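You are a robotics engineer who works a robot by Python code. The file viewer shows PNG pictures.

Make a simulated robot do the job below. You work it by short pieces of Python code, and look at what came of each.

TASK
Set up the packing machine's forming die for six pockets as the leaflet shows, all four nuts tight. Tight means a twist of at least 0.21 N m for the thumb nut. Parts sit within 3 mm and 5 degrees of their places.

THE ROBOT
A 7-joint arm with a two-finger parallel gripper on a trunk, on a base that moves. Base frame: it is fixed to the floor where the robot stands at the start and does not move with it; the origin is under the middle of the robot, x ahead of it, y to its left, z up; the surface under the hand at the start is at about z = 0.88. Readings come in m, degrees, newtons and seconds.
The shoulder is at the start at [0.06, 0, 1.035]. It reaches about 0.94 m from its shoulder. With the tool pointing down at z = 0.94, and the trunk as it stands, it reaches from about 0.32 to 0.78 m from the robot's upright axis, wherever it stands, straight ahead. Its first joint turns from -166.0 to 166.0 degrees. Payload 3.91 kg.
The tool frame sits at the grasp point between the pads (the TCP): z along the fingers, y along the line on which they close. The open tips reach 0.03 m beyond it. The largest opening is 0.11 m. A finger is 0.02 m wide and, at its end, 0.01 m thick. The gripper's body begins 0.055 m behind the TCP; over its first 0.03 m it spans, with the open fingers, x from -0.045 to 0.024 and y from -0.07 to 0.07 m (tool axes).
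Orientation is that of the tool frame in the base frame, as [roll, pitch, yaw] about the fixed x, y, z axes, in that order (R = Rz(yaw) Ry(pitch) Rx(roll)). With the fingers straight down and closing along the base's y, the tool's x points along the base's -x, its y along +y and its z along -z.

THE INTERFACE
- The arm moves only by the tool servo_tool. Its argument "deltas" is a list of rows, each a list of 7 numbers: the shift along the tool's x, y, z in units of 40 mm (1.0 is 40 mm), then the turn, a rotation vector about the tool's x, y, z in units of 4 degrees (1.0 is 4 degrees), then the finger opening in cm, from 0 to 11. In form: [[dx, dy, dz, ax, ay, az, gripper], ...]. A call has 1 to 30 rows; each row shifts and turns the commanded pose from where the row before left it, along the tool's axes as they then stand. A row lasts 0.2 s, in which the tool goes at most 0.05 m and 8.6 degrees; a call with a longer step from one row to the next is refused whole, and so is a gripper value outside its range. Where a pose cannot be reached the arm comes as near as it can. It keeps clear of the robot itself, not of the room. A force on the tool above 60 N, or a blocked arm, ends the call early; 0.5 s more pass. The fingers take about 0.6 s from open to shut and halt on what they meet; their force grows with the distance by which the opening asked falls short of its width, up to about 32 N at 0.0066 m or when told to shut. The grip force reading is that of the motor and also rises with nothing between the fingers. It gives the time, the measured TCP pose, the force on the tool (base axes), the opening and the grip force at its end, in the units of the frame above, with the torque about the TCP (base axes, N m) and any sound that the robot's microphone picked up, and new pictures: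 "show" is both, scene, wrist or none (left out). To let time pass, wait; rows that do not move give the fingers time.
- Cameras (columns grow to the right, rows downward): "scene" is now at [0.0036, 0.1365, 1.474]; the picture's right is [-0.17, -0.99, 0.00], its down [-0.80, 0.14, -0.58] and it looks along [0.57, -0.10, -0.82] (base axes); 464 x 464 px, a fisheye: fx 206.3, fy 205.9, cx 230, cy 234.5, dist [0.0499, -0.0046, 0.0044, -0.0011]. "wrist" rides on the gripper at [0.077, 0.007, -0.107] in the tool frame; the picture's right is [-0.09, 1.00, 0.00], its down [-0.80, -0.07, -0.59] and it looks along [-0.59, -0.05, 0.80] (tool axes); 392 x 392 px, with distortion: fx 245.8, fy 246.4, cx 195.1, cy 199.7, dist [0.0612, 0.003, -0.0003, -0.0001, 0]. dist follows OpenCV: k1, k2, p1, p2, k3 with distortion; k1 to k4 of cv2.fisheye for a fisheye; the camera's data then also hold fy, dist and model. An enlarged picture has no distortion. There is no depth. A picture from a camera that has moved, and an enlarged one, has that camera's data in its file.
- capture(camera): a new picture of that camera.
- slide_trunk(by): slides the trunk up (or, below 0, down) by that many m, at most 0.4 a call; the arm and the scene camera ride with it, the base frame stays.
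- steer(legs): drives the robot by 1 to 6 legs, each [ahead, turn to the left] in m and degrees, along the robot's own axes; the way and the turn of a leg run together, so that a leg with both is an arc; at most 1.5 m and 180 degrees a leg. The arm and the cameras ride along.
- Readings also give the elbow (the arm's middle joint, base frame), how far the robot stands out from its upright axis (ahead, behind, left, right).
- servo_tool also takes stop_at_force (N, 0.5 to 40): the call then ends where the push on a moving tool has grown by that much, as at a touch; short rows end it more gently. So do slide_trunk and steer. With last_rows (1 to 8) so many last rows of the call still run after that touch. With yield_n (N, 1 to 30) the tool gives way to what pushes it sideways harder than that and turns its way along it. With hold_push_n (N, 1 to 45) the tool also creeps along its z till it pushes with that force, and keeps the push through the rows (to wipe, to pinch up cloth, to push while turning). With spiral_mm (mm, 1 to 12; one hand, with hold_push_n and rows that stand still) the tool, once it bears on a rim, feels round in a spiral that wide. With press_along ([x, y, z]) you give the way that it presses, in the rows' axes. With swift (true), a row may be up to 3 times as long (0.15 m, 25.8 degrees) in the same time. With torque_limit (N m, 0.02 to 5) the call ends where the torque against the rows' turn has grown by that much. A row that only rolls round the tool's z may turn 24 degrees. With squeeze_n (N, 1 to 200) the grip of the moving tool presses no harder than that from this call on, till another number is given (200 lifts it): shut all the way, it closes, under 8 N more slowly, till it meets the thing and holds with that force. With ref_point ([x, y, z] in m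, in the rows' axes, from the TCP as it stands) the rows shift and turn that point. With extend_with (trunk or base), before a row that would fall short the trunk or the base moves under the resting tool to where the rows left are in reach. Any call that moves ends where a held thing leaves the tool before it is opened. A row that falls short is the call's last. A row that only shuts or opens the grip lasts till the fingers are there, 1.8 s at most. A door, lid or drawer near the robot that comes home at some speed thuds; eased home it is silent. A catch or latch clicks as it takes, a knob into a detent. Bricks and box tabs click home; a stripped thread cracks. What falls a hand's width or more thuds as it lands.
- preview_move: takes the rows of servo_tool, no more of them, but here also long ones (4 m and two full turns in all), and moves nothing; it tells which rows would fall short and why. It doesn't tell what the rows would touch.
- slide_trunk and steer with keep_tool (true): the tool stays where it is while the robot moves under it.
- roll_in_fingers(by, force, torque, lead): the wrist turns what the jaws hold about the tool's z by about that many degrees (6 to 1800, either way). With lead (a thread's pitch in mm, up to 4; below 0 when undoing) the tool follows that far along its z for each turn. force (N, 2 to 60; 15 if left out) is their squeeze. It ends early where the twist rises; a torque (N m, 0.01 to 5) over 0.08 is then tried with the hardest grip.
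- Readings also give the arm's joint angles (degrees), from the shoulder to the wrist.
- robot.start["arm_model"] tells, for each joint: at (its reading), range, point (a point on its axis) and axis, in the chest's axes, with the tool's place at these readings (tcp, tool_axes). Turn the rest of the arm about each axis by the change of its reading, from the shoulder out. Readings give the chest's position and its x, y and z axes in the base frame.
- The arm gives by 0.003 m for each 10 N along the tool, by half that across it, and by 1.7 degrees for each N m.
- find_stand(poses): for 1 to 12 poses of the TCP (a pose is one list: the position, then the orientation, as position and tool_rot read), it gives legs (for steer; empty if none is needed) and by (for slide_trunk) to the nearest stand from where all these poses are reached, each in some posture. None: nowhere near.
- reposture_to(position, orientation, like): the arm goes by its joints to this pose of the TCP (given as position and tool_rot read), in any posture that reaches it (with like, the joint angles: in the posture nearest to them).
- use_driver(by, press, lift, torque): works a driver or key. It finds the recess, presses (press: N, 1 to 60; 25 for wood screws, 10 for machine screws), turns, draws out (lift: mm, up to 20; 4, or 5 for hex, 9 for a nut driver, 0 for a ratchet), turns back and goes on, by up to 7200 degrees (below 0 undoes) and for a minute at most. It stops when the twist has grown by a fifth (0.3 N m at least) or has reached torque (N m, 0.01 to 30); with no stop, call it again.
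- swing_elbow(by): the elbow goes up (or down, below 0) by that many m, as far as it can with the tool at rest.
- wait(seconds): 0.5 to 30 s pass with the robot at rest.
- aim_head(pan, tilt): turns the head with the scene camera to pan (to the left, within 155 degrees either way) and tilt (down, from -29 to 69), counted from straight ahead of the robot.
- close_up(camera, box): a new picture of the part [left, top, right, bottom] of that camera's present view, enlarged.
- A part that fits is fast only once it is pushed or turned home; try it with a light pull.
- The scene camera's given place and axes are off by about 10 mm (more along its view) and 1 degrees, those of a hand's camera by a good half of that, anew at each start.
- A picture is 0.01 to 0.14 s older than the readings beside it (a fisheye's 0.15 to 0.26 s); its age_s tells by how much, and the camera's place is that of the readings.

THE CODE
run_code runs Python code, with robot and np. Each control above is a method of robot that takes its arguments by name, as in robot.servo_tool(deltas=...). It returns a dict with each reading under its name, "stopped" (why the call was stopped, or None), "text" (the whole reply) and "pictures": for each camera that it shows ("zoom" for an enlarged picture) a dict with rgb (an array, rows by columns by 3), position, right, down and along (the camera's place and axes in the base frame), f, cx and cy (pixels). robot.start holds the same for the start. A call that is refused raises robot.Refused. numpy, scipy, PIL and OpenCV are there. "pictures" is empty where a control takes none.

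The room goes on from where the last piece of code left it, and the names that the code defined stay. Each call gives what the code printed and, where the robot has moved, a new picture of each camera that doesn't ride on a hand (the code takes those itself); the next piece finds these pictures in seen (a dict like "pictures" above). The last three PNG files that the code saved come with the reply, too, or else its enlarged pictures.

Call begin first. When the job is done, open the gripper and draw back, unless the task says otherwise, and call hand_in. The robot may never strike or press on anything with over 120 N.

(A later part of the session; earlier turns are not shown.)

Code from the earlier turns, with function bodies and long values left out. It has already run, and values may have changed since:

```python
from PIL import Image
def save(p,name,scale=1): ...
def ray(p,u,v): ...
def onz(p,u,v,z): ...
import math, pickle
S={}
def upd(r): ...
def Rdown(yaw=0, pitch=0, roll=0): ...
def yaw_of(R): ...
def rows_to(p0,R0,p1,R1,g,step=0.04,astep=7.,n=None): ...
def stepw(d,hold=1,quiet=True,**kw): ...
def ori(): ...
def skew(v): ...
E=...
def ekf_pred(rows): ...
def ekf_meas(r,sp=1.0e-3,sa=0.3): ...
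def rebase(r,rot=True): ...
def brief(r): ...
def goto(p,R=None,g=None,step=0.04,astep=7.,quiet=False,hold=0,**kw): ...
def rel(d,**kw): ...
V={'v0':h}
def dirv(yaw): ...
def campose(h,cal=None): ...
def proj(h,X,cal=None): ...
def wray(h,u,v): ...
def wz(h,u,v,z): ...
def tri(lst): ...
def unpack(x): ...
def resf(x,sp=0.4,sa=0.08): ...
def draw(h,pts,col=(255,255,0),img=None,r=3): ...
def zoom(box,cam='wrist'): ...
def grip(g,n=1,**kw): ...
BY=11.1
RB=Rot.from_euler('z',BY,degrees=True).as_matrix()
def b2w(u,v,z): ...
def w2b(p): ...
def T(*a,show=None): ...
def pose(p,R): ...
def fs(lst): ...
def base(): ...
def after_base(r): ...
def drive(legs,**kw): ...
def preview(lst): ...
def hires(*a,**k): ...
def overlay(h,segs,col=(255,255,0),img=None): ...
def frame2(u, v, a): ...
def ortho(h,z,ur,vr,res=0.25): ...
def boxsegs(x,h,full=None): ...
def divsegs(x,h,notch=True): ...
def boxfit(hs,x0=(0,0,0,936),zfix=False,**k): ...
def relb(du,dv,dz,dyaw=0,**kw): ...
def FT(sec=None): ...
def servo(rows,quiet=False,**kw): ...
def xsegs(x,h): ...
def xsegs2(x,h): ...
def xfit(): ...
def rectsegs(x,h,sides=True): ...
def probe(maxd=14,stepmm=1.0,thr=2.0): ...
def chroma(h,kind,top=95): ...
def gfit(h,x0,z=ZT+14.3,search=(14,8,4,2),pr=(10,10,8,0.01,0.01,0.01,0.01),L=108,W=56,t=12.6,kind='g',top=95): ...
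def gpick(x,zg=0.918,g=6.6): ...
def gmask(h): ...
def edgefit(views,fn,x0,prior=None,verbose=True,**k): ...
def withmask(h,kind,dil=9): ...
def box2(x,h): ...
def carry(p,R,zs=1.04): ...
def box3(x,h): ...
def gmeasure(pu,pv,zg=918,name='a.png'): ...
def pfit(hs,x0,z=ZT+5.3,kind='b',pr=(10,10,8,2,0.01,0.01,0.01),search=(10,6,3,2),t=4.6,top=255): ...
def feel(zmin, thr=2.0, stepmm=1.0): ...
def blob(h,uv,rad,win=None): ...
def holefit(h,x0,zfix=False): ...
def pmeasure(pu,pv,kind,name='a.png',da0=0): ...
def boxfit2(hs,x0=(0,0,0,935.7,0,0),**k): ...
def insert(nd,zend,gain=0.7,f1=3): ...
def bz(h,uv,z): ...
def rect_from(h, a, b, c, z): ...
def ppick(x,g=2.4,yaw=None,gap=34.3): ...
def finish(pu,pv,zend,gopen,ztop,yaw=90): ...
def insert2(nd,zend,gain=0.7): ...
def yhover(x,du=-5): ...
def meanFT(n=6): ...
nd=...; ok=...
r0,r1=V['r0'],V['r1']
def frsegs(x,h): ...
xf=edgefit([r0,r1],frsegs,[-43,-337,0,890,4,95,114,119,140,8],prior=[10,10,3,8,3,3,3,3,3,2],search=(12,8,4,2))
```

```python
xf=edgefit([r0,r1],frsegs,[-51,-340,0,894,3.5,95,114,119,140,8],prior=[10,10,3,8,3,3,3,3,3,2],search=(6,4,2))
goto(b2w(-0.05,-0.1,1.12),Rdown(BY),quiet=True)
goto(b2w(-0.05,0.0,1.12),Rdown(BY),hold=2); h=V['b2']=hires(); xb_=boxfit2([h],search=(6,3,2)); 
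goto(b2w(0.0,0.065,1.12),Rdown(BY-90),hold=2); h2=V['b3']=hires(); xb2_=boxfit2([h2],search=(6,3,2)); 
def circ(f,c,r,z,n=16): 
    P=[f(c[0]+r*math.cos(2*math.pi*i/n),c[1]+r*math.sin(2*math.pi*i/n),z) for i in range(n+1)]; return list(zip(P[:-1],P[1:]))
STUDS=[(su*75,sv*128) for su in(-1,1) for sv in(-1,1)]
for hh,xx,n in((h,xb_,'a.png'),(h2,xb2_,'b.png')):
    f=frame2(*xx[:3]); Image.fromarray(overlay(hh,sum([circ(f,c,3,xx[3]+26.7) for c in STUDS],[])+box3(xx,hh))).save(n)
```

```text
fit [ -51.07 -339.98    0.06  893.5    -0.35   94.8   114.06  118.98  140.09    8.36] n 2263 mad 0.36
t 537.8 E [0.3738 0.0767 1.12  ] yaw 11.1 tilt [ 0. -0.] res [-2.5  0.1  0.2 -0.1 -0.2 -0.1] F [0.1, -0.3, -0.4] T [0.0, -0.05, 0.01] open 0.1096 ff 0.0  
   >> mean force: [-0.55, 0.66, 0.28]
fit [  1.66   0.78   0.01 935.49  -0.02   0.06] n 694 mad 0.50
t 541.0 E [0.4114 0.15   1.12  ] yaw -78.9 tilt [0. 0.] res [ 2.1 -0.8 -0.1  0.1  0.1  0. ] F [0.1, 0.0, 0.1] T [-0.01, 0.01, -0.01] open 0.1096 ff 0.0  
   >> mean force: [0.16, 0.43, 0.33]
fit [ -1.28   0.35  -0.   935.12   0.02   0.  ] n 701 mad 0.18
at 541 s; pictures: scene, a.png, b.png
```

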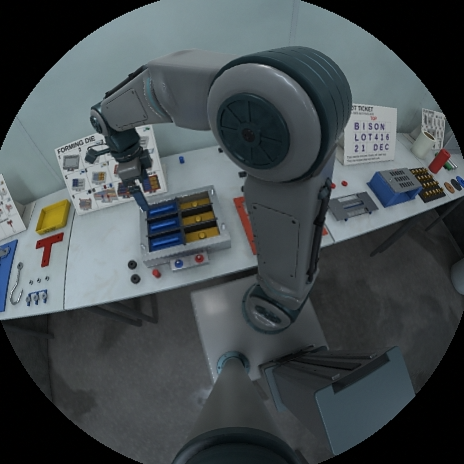

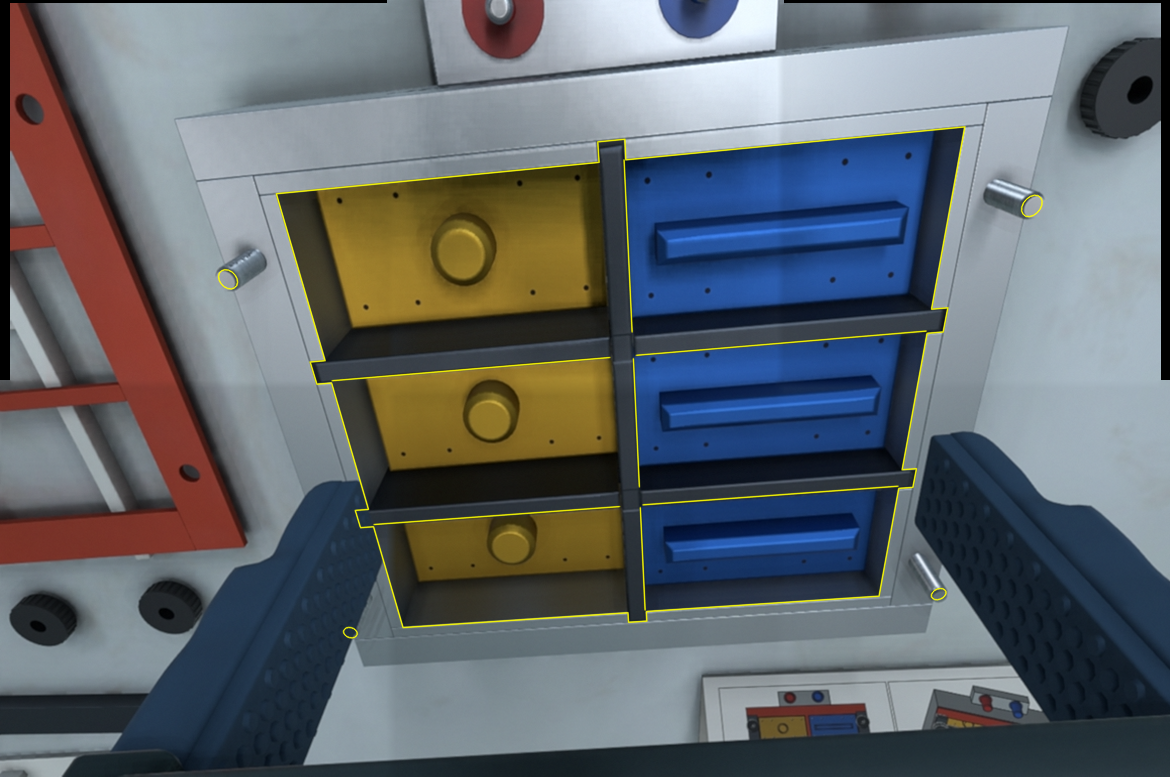

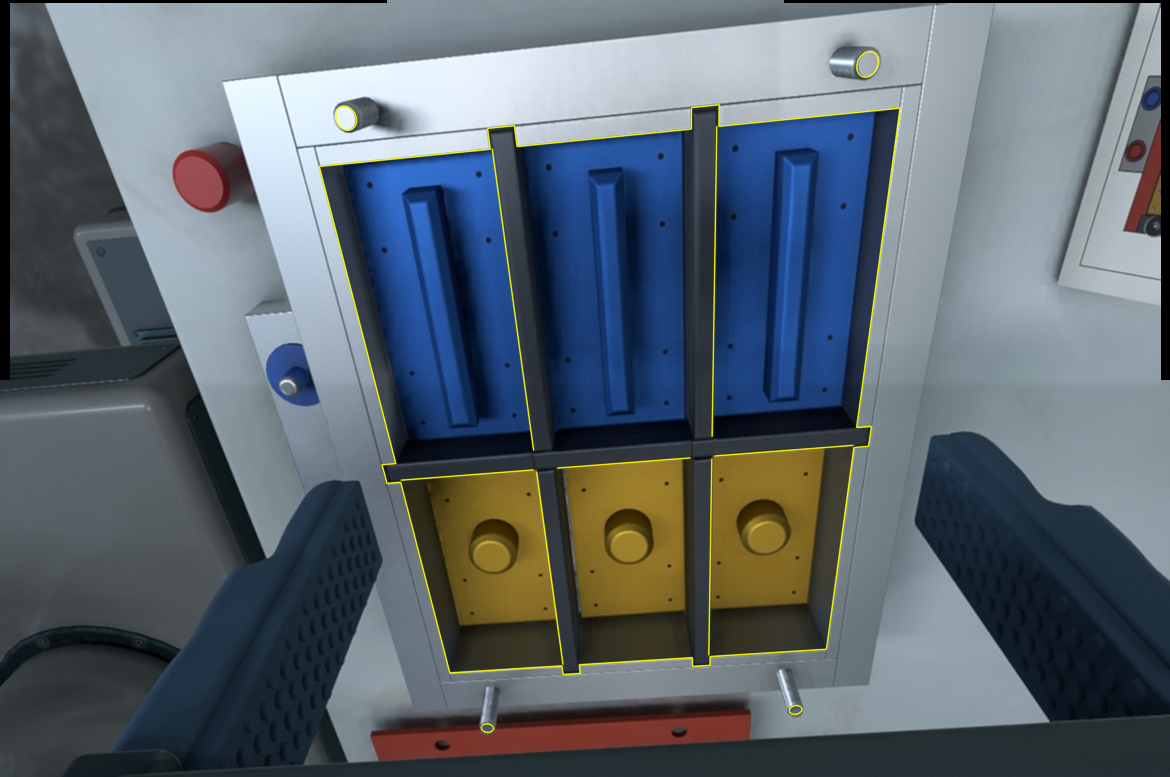

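```python
goto(b2w(-0.02,-0.15,1.08),Rdown(BY),g=2.2,quiet=True); goto(b2w(-0.051,-0.34,1.03),Rdown(BY),quiet=True)
goto(b2w(-0.051,-0.34,0.95),Rdown(BY),hold=2,step=0.02); print(S['r']['joint angles'])
h=hires()
def frfit(h,x0,search=(8,4,2),**k):
    return edgefit([chroma(h,'r',255)],frsegs,[*x0[:4],3.0,95,114,119,140,8],prior=[10,10,3,5,0.01,0.01,0.01,0.01,0.01,1],search=search,**k)
x=frfit(h,[-51,-340,0,893.8]); Image.fromarray(overlay(h,frsegs(x,h))).save('a.png'); save(h,'b.png')
```

```text
t 547.1 E [ 0.4388 -0.2574  0.95  ] yaw 11.1 tilt [0. 0.] res [-0.1 -1.2  0.   0.1  0.  -0.1] F [-0.2, 1.0, 0.2] T [0.02, 0.02, 0.01] open 0.0217 ff 0.1  
   >> mean force: [0.23, -0.03, -0.35]
[-12.2, 7.3, -41.1, 136.8, 7.9, 38.0, -34.8]
fit [ -50.48 -340.      0.12  892.76    8.11] n 959 mad 0.34
at 547 s; pictures: scene, a.png, b.png
```

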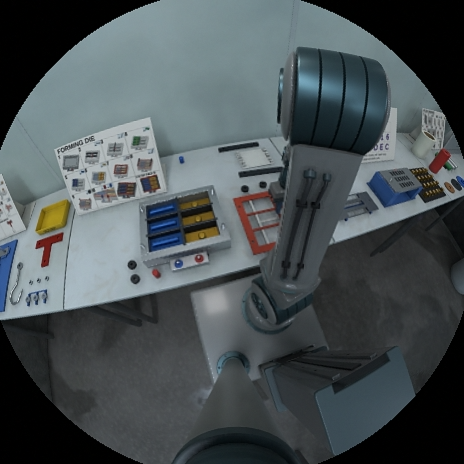

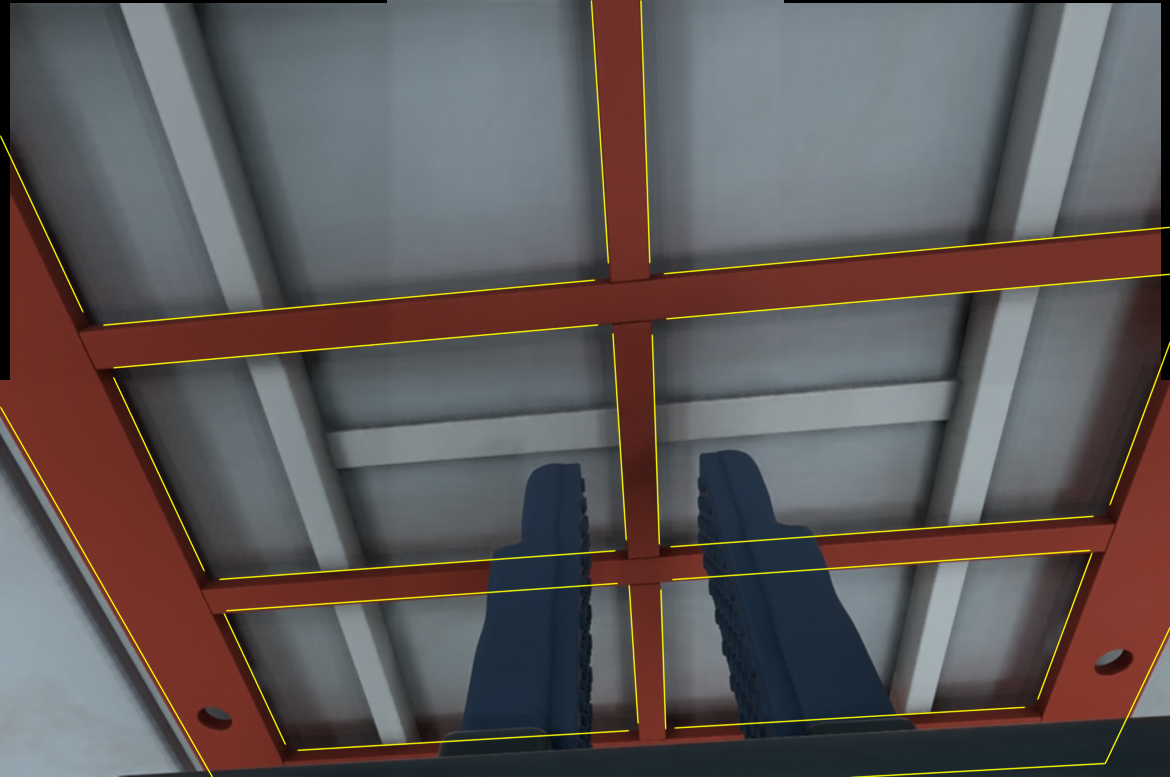

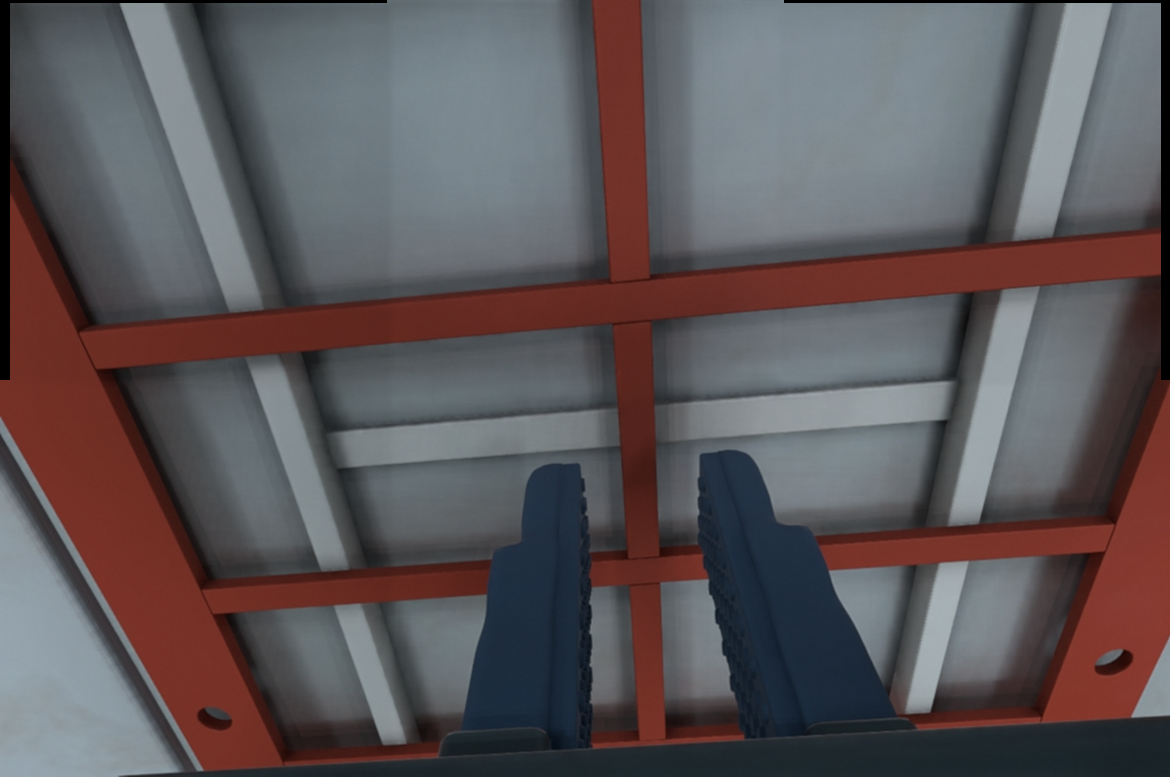

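```python
r=goto(b2w(x[0]*1e-3,x[1]*1e-3+0.0005,0.9175),Rdown(BY+0.1),step=0.008,stop_at_force=4)
grip(0,1,quiet=True); grip(0,2)
relb(0,0,12,step=0.003,hold=2); FT()
relb(0,0,25,step=0.008,hold=2); FT()
h=hires(); tb=w2b(E['p'])*1e3; x=frfit(h,[tb[0],tb[1],0.1,tb[2]-24.5]); print(tb); Image.fromarray(overlay(h,frsegs(x,h))).save('a.png')
```

```text
t 548.8 E [ 0.4391 -0.2568  0.9176] yaw 11.2 tilt [0. 0.] res [-0.5 -1.3  0.2  0.1  0.1 -0.2] F [0.6, 0.9, 0.4] T [0.0, -0.01, -0.02] open 0.0217 ff 0.1  
t 550.3 E [ 0.4389 -0.2569  0.9176] yaw 11.2 tilt [0. 0.] res [-0.5 -0.9  0.2  0.1 -0.  -0.1] F [0.2, 0.0, 1.1] T [-0.13, 0.38, -0.02] open 0.0077 ff 32.2  
   >> mean force: [-0.34, 0.49, 0.63]
t 551.8 E [ 0.4389 -0.2569  0.9296] yaw 11.2 tilt [0. 0.] res [ 0.7 -0.4 -0.1  0.1  0.1 -0.2] F [-0.8, 0.0, -4.4] T [0.0, 0.03, -0.02] open 0.0077 ff 31.9  
   >> mean force: [-0.23, 0.44, -3.38]
   box-frame F [-0.1  0.5 -3.4] T [ 0.01  0.03 -0.02] p [ -50.2 -340.3  929.5]
t 553.1 E [ 0.4389 -0.2571  0.9544] yaw 11.2 tilt [0. 0.] res [-0.  -1.3 -1.3  0.1  0.1 -0.2] F [-0.3, -1.0, -3.1] T [0.06, -0.05, 0.02] open 0.0077 ff 31.9  
   >> mean force: [-0.29, -0.21, -3.06]
   box-frame F [-0.3 -0.2 -3.1] T [ 0.05 -0.06  0.02] p [ -51.1 -341.1  953.3]
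fit [ -50.08 -340.44    0.2   928.53    8.13] n 903 mad 0.32
[ -50.8576 -339.9956  954.447 ]
at 553 s; pictures: scene, a.png
```

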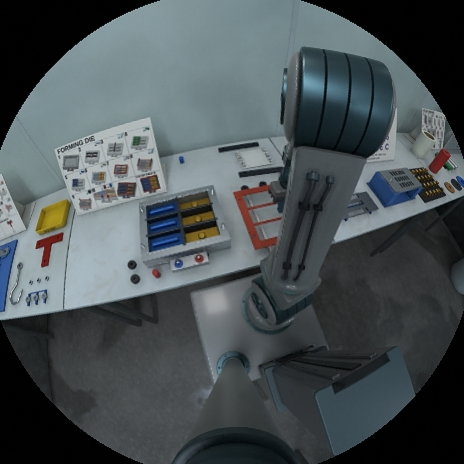

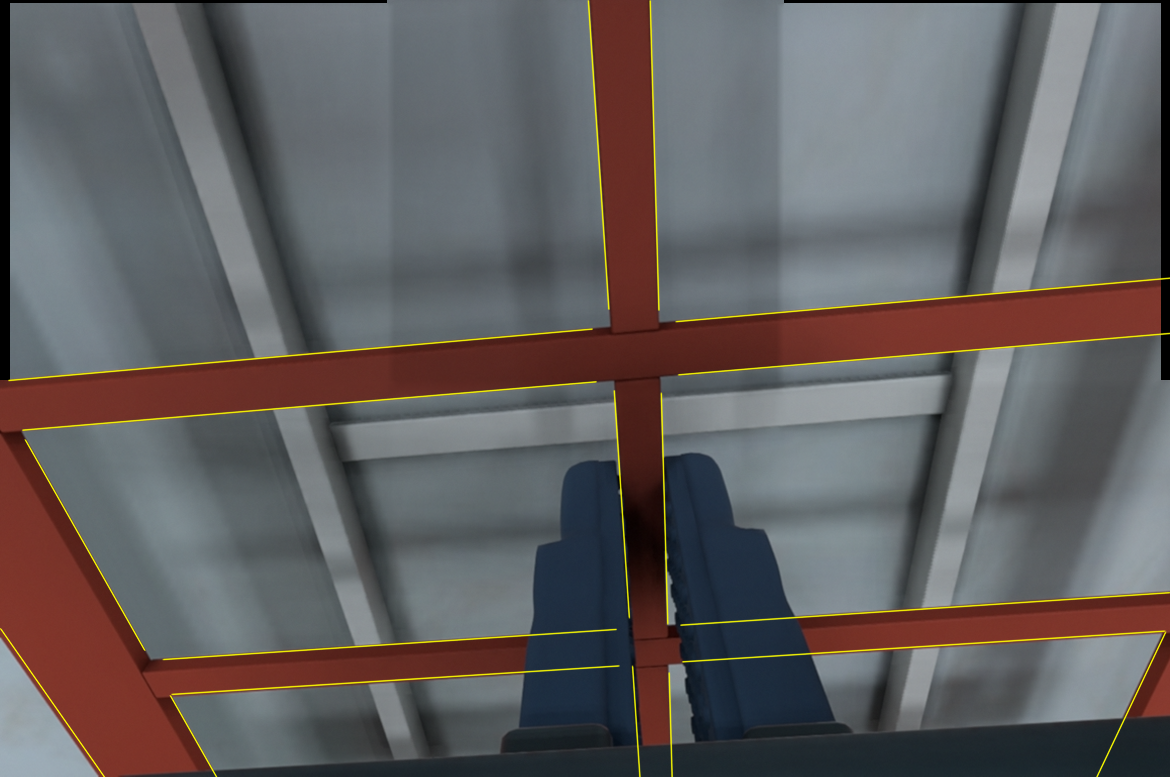

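```python
relb(0,0,75,step=0.015,quiet=True)
goto(b2w(-0.01,-0.17,1.03),Rdown(BY),step=0.02,quiet=True)
goto(b2w(-0.0007,0.0003,1.03),Rdown(BY-0.05),step=0.02,quiet=True)
goto(b2w(-0.0007,0.0003,0.998),Rdown(BY-0.05),step=0.008,hold=2)
def fr6(x,h):
    L=frsegs([*x[:4],4.0,95,114,119,140,8.1],h); c=h['tp']
    return [tuple(p+np.array([0,0,1.])*(np.radians(x[4])*((p-c)@RB[:,1])-np.radians(x[5])*((p-c)@RB[:,0])) for p in s_) for s_ in L]
def fmeasure():
    h=hires(); tb=w2b(E['p'])*1e3
    xh=edgefit([chroma(h,'r',255)],fr6,[tb[0]+0.7,tb[1]-0.5,yaw_of(E['R'])-BY,tb[2]-25.5,0,0],prior=[10,10,3,3,0.3,0.3],search=(8,4,2))
    xb_=boxfit2([withmask(h,'r',7)],search=(6,4,3))
    print('tcp',tb.round(1),'need',(xb_[:3]-xh[:3]).round(2),'gap to studs %.1f'%(xh[3]-4-xb_[3]-26.7))
    Image.fromarray(overlay(h,fr6(xh,h),img=overlay(h,box3(xb_,h),col=(0,255,255)))).save('a.png'); return xb_[:3]-xh[:3]
nd=fmeasure()
r=robot.close_up(camera='scene',box=[135,185,240,275]); save(r['pictures']['zoom'],'b.png',2)
```

```text
t 560.5 E [0.4226 0.0865 0.998 ] yaw 11.0 tilt [-0.  0.] res [ 0.2 -1.3 -1.3  0.1  0.1 -0.1] F [1.0, -0.7, -4.0] T [0.01, -0.02, -0.01] open 0.0077 ff 31.5  
   >> mean force: [-0.01, -0.41, -3.4]
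fit [ -0.    -0.21   0.04 972.93  -0.04  -0.15] n 944 mad 0.30
fit [ -0.09   0.87  -0.01 936.11  -0.01  -0.31] n 471 mad 0.53
tcp [ -0.7   0.3 998. ] need [-0.08  1.08 -0.05] gap to studs 6.1
at 561 s; pictures: scene, a.png, b.png
```

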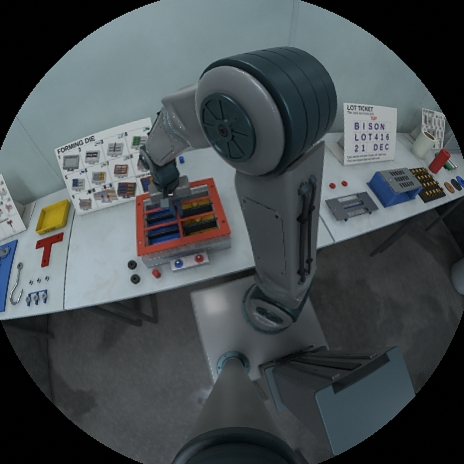

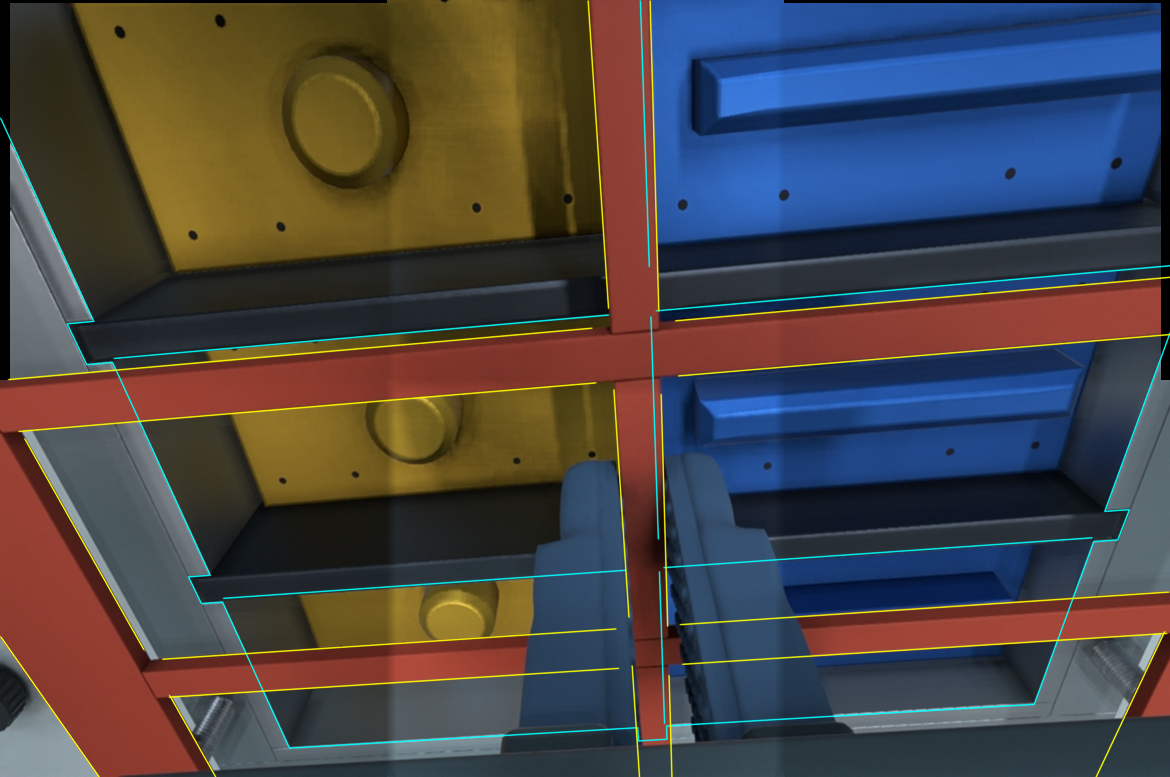

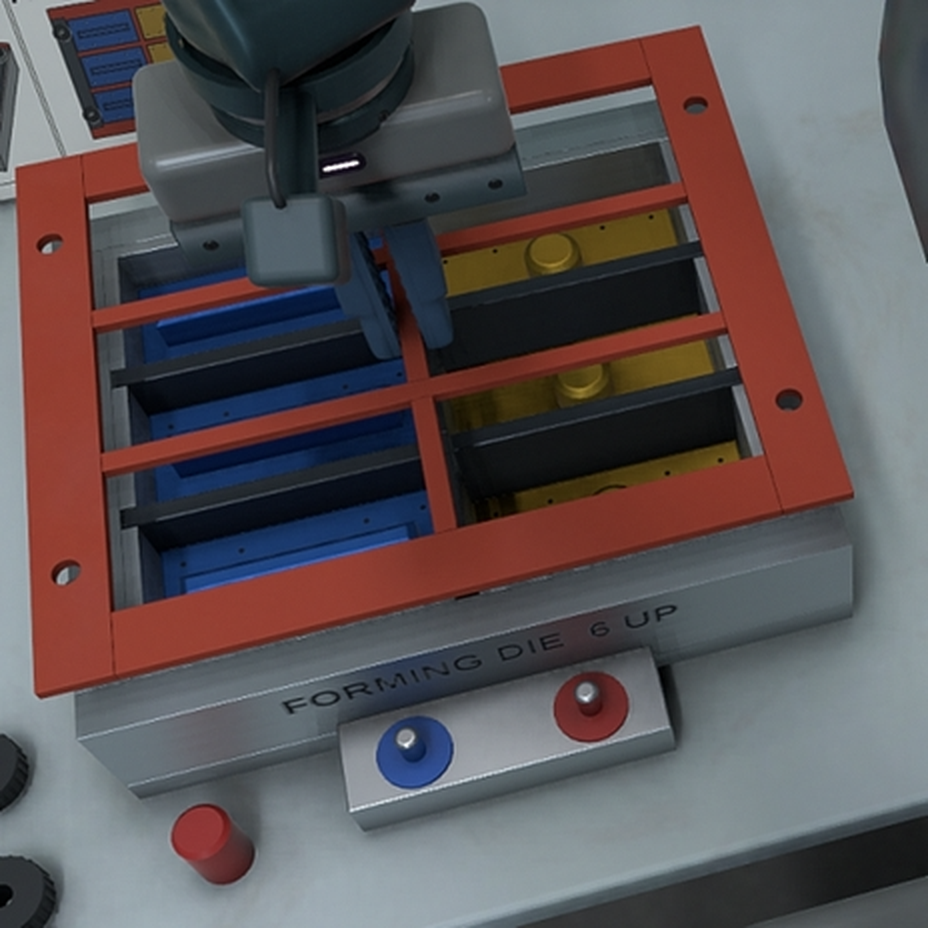

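```python
relb(0,0.7,-3.5,0,step=0.002,hold=2,quiet=True)
nd=fmeasure()
relb(nd[0]*0.5,nd[1]*0.5,0,nd[2]*0.5,hold=1,quiet=True)
r=relb(0,0,-10,step=0.001,stop_at_force=2.5); FT(0.5)
r2=robot.close_up(camera='scene',box=[135,185,240,275]); save(r2['pictures']['zoom'],'b.png',2)
```

```text
fit [ -0.11   0.19   0.07 969.26  -0.04  -0.23] n 945 mad 0.34
fit [  1.01   0.39  -0.   935.43  -0.05  -0.05] n 283 mad 0.18
tcp [ -0.9   0.7 994.4] need [ 1.12  0.2  -0.07] gap to studs 3.1
t 563.3 E [0.4231 0.0869 0.9918] yaw 11.0 tilt [0. 0.] res [ 0.8 -0.7  0.1  0.1  0.1 -0. ] F [0.4, 0.6, -3.5] T [0.0, -0.01, -0.05] open 0.0077 ff 32.0 STOP: stopped in row 4: the force on the tool changed by as much as was aske
   box-frame F [-0.8 -0.2 -3.3] T [ 0.01  0.01 -0.03] p [  0.4  -0.1 991.8]
at 564 s; pictures: scene, a.png, b.png
```

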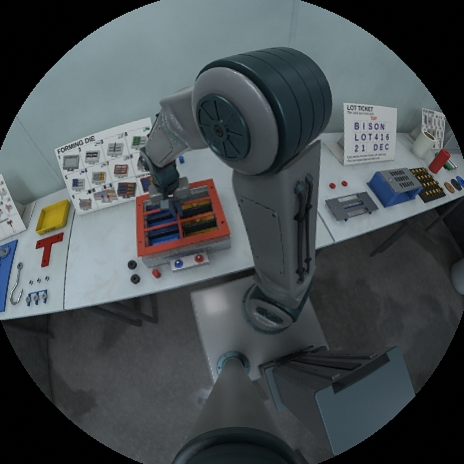

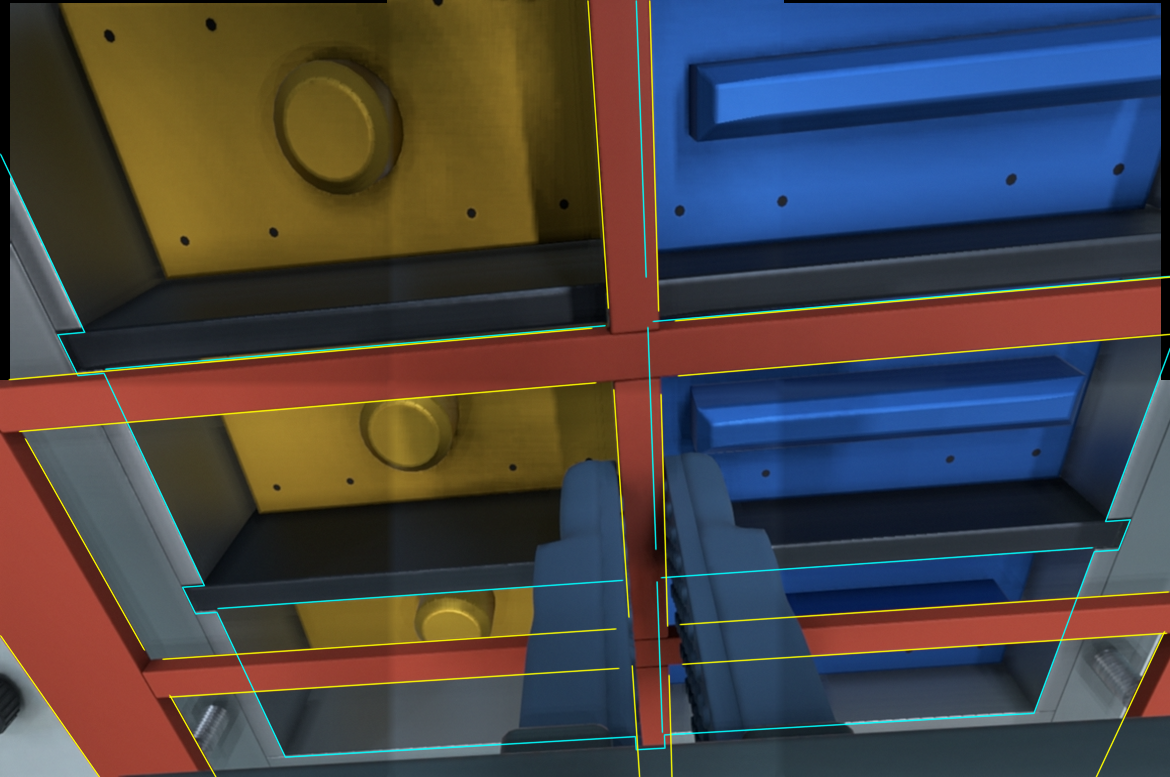

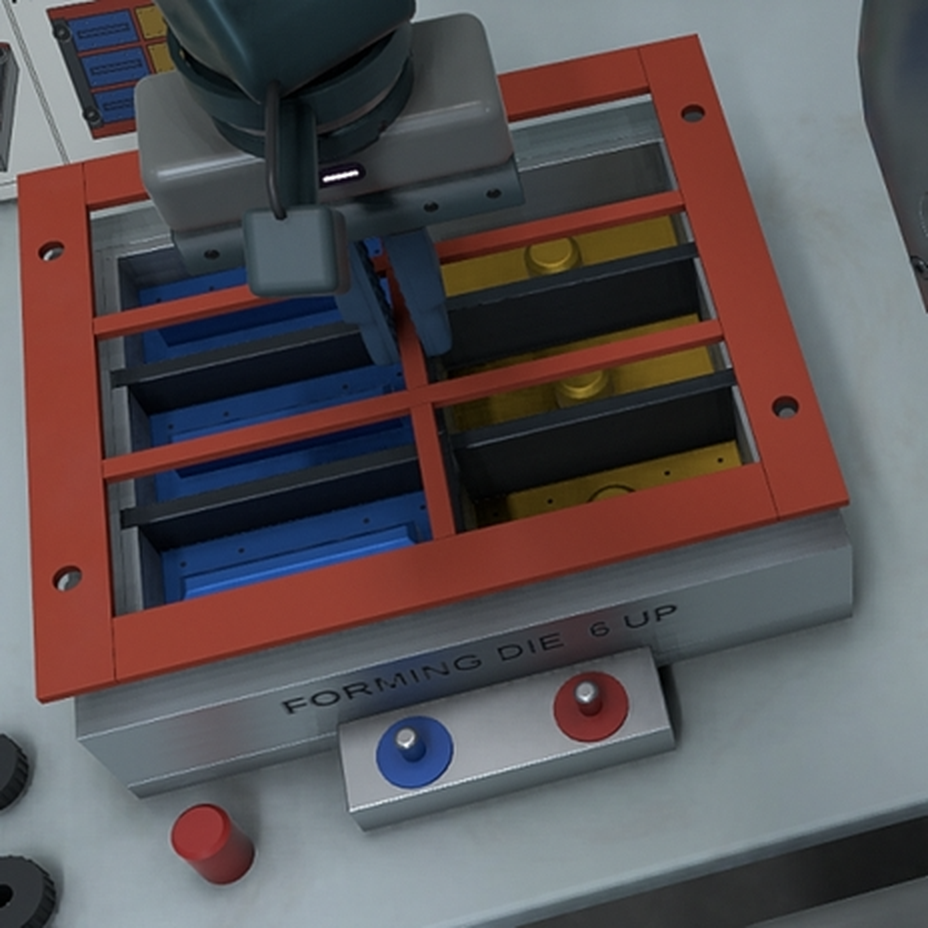

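```python
nd=fmeasure()
for i in range(4):
    relb(0,0,-1.2,hold=3,quiet=True); FT()
    if S['r']['mean force'][2]>-1.0: break
nd=fmeasure()
r2=robot.close_up(camera='scene',box=[135,185,240,275]); save(r2['pictures']['zoom'],'b.png',2)
```

```text
fit [  0.58   0.04   0.01 966.57  -0.06  -0.25] n 944 mad 0.34
fit [ -0.    -0.28   0.02 934.64  -0.    -0.41] n 374 mad 0.58
tcp [ -0.2   0.6 991.8] need [-0.59 -0.33  0.02] gap to studs 1.2
   box-frame F [-0.1 -0.1 -3.6] T [ 0.    0.   -0.01] p [  0.8   0.2 991.1]
   box-frame F [ 0.   0.3 -3.4] T [ 0.03 -0.03  0.  ] p [ -0.5   1.4 991. ]
   box-frame F [-0.2 -0.  -3.2] T [-0.03  0.02  0.  ] p [ -0.5   0.3 987.9]
   box-frame F [-0.1 -0.1 -3.4] T [0.   0.01 0.01] p [ -0.1   0.4 987.4]
fit [  0.54   0.03   0.   962.24  -0.04  -0.28] n 945 mad 0.34
fit [  1.26  -0.16  -0.05 935.03  -0.06  -0.08] n 270 mad 0.15
tcp [ -0.2   0.6 987.4] need [ 0.72 -0.2  -0.05] gap to studs -3.5
at 567 s; pictures: scene, a.png, b.png
```

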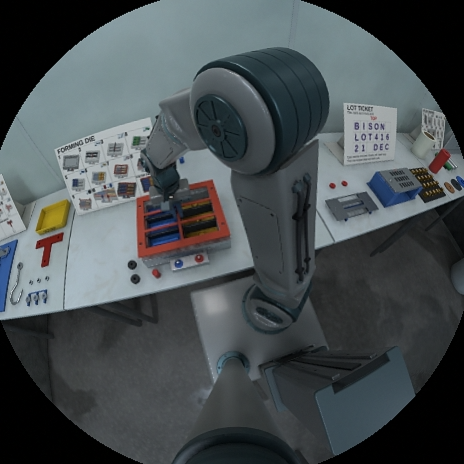

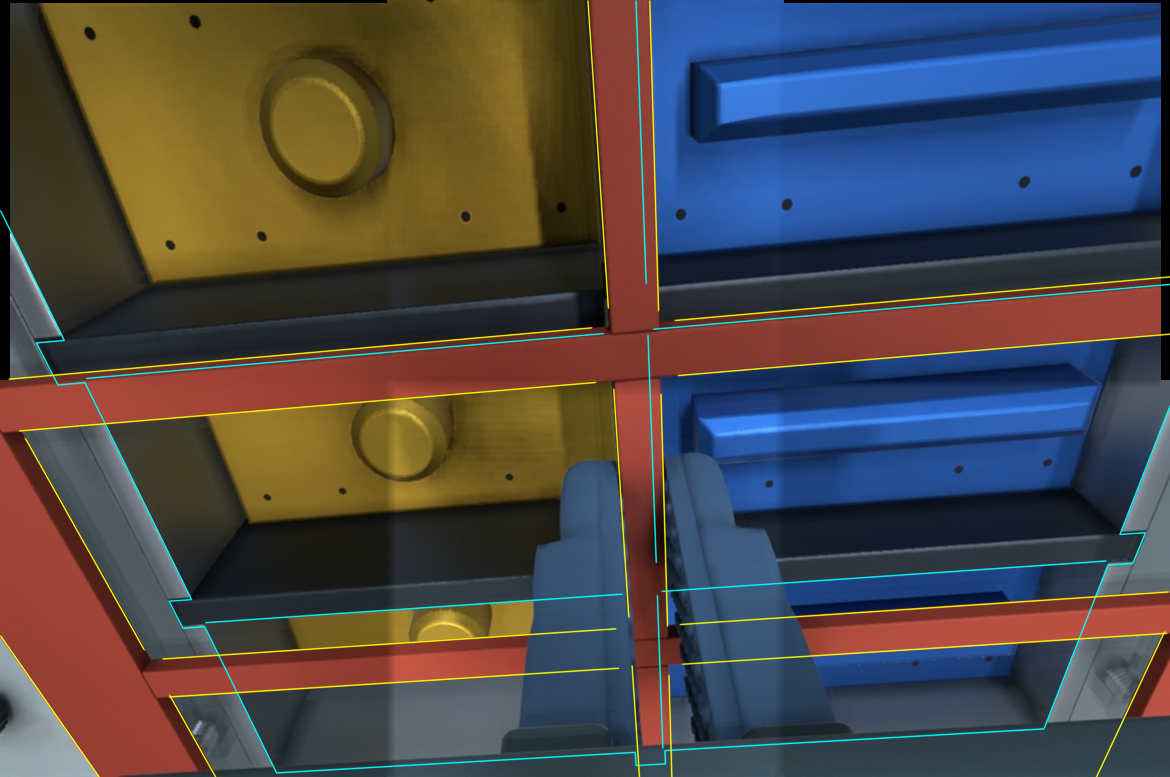

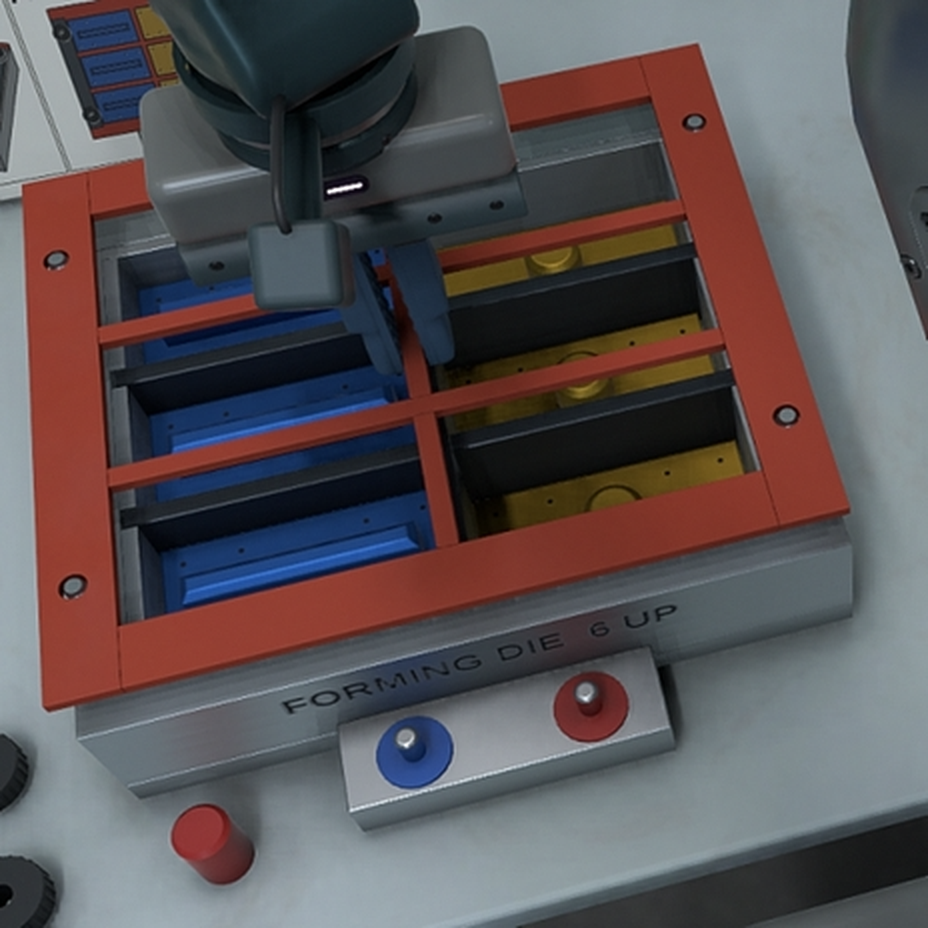

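```python
r=relb(0,0,965.0-E['p'][2]*1e3,step=0.0015,stop_at_force=5); FT(0.5)
if E['p'][2]<0.9705:
    grip(2.0,2); relb(0,0,40,step=0.015,quiet=True)
    goto(b2w(-0.05,0.0,1.12),Rdown(BY),g=11,hold=2); h=V['b4']=hires(); x=frfit(h,[0,0,0,939.5]); save(h,'a.png')
r2=robot.close_up(camera='scene',box=[135,185,240,275]); save(r2['pictures']['zoom'],'b.png',2)
```

```text
t 571.1 E [0.4231 0.0869 0.9691] yaw 11.0 tilt [0. 0.] res [-0.2  0.6  2.6 -0.   0.1 -0. ] F [0.5, -0.5, -2.3] T [-0.02, 0.0, -0.01] open 0.0077 ff 32.0 STOP: stopped in row 15: the force on the tool changed by as much as was ask
   box-frame F [-0.4 -0.1 -2.3] T [ 0.01 -0.02  0.  ] p [ -0.3   1.2 969.1]
t 572.1 E [0.4231 0.087  0.9691] yaw 11.0 tilt [0. 0.] res [-0.1  0.9  0.  -0.   0.1 -0. ] F [0.4, -0.2, -0.1] T [0.01, 0.01, 0.0] open 0.0197 ff 0.0  
   >> mean force: [-0.39, -0.25, -0.67]
t 574.5 E [0.3745 0.0768 1.12  ] yaw 11.1 tilt [0. 0.] res [ 0.9  0.4  0.1  0.1 -0.1 -0.2] F [0.3, -0.3, -0.7] T [0.0, 0.0, 0.02] open 0.1099 ff 0.1  
   >> mean force: [-0.37, 0.3, 0.63]
fit [  0.84  -0.37   0.11 939.69   8.42] n 1325 mad 0.36
at 574 s; pictures: scene, a.png, b.png
```

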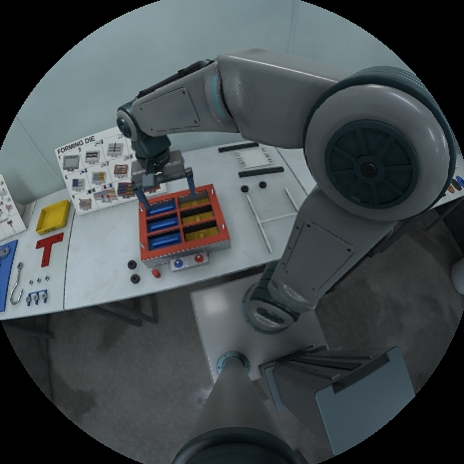

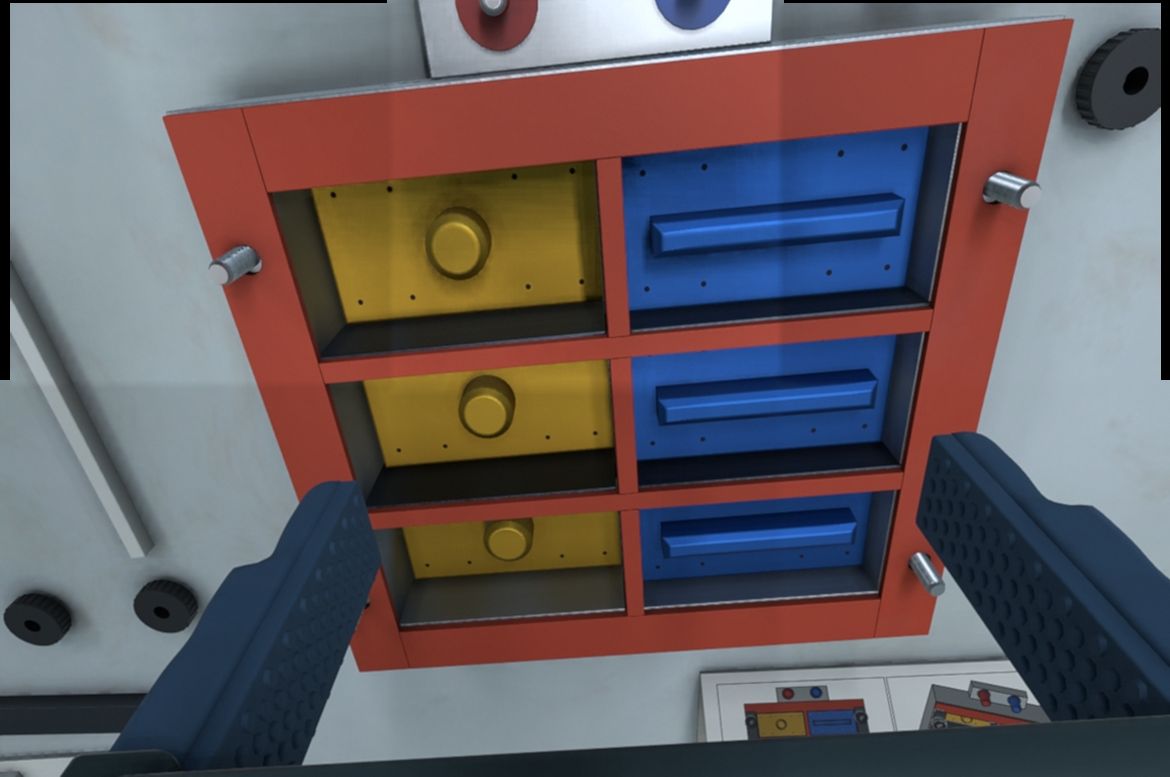

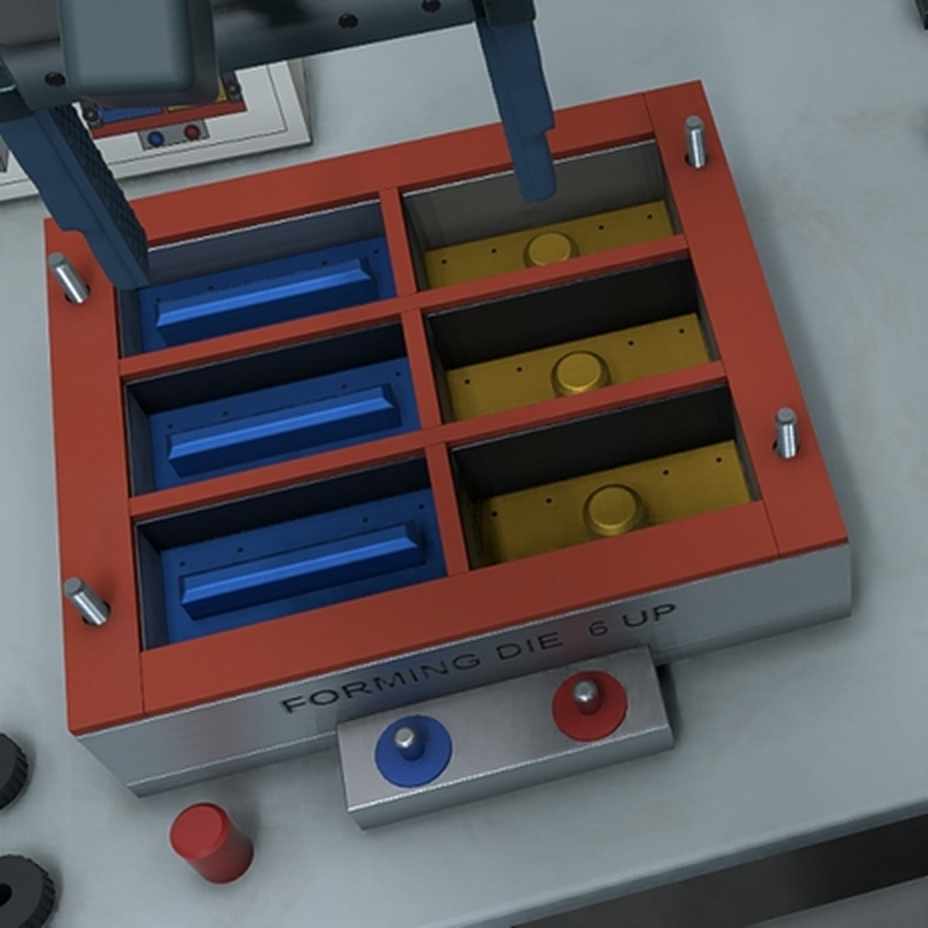

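```python
goto(b2w(0.1,-0.25,1.08),Rdown(BY-50),g=4.0,quiet=True)
goto(b2w(0.1905,-0.353,1.03),Rdown(BY-93.3),quiet=True)
goto(b2w(0.1905,-0.353,0.985),Rdown(BY-93.3),hold=2,step=0.02)
h=hires()
def barsegs(x,h):
    u,v,a,z,W,t,hr=x; f=frame2(u,v,a)
    L=rectsegs([u,v,a,z-0.7,200,W,t-1.4],h)
    o=w2b(campose(h)[0])*1e3
    for c in(-75,75):
        for P,Q in circ(f,(c,0),hr,z,12): L.append((P,Q))
    return L
def barfit(h,x0,search=(10,6,3,2),pr=(10,10,5,3,0.01,0.01,0.5)):
    return edgefit([h],barsegs,[*x0[:4],24,12,5],prior=pr,search=search,sp=3)
x=barfit(h,[189.8,-363.3,86.7,888.5]); Image.fromarray(overlay(h,barsegs(x,h))).save('a.png'); V['bar1']=h
x_=edgefit([h,V['d3'],V['d0']],barsegs,[*x[:4],24,12,5],prior=(10,10,5,3,2,3,0.5),search=(5,3,2),sp=3)
```

```text
t 579.6 E [ 0.6784 -0.2235  0.9847] yaw -82.2 tilt [0. 0.] res [ 0.9 -0.8 -1.3  0.  -0.1 -0.1] F [-1.0, 0.7, 1.4] T [0.01, 0.01, 0.03] open 0.0406 ff 0.1  
   >> mean force: [0.1, 0.18, 0.04]
fit [ 188.08 -362.75   86.64  889.59    5.27] n 509 mad 0.20
fit [ 188.03 -362.37   86.63  895.48   23.39   12.3     5.08] n 862 mad 0.12
at 580 s; pictures: scene, a.png
```

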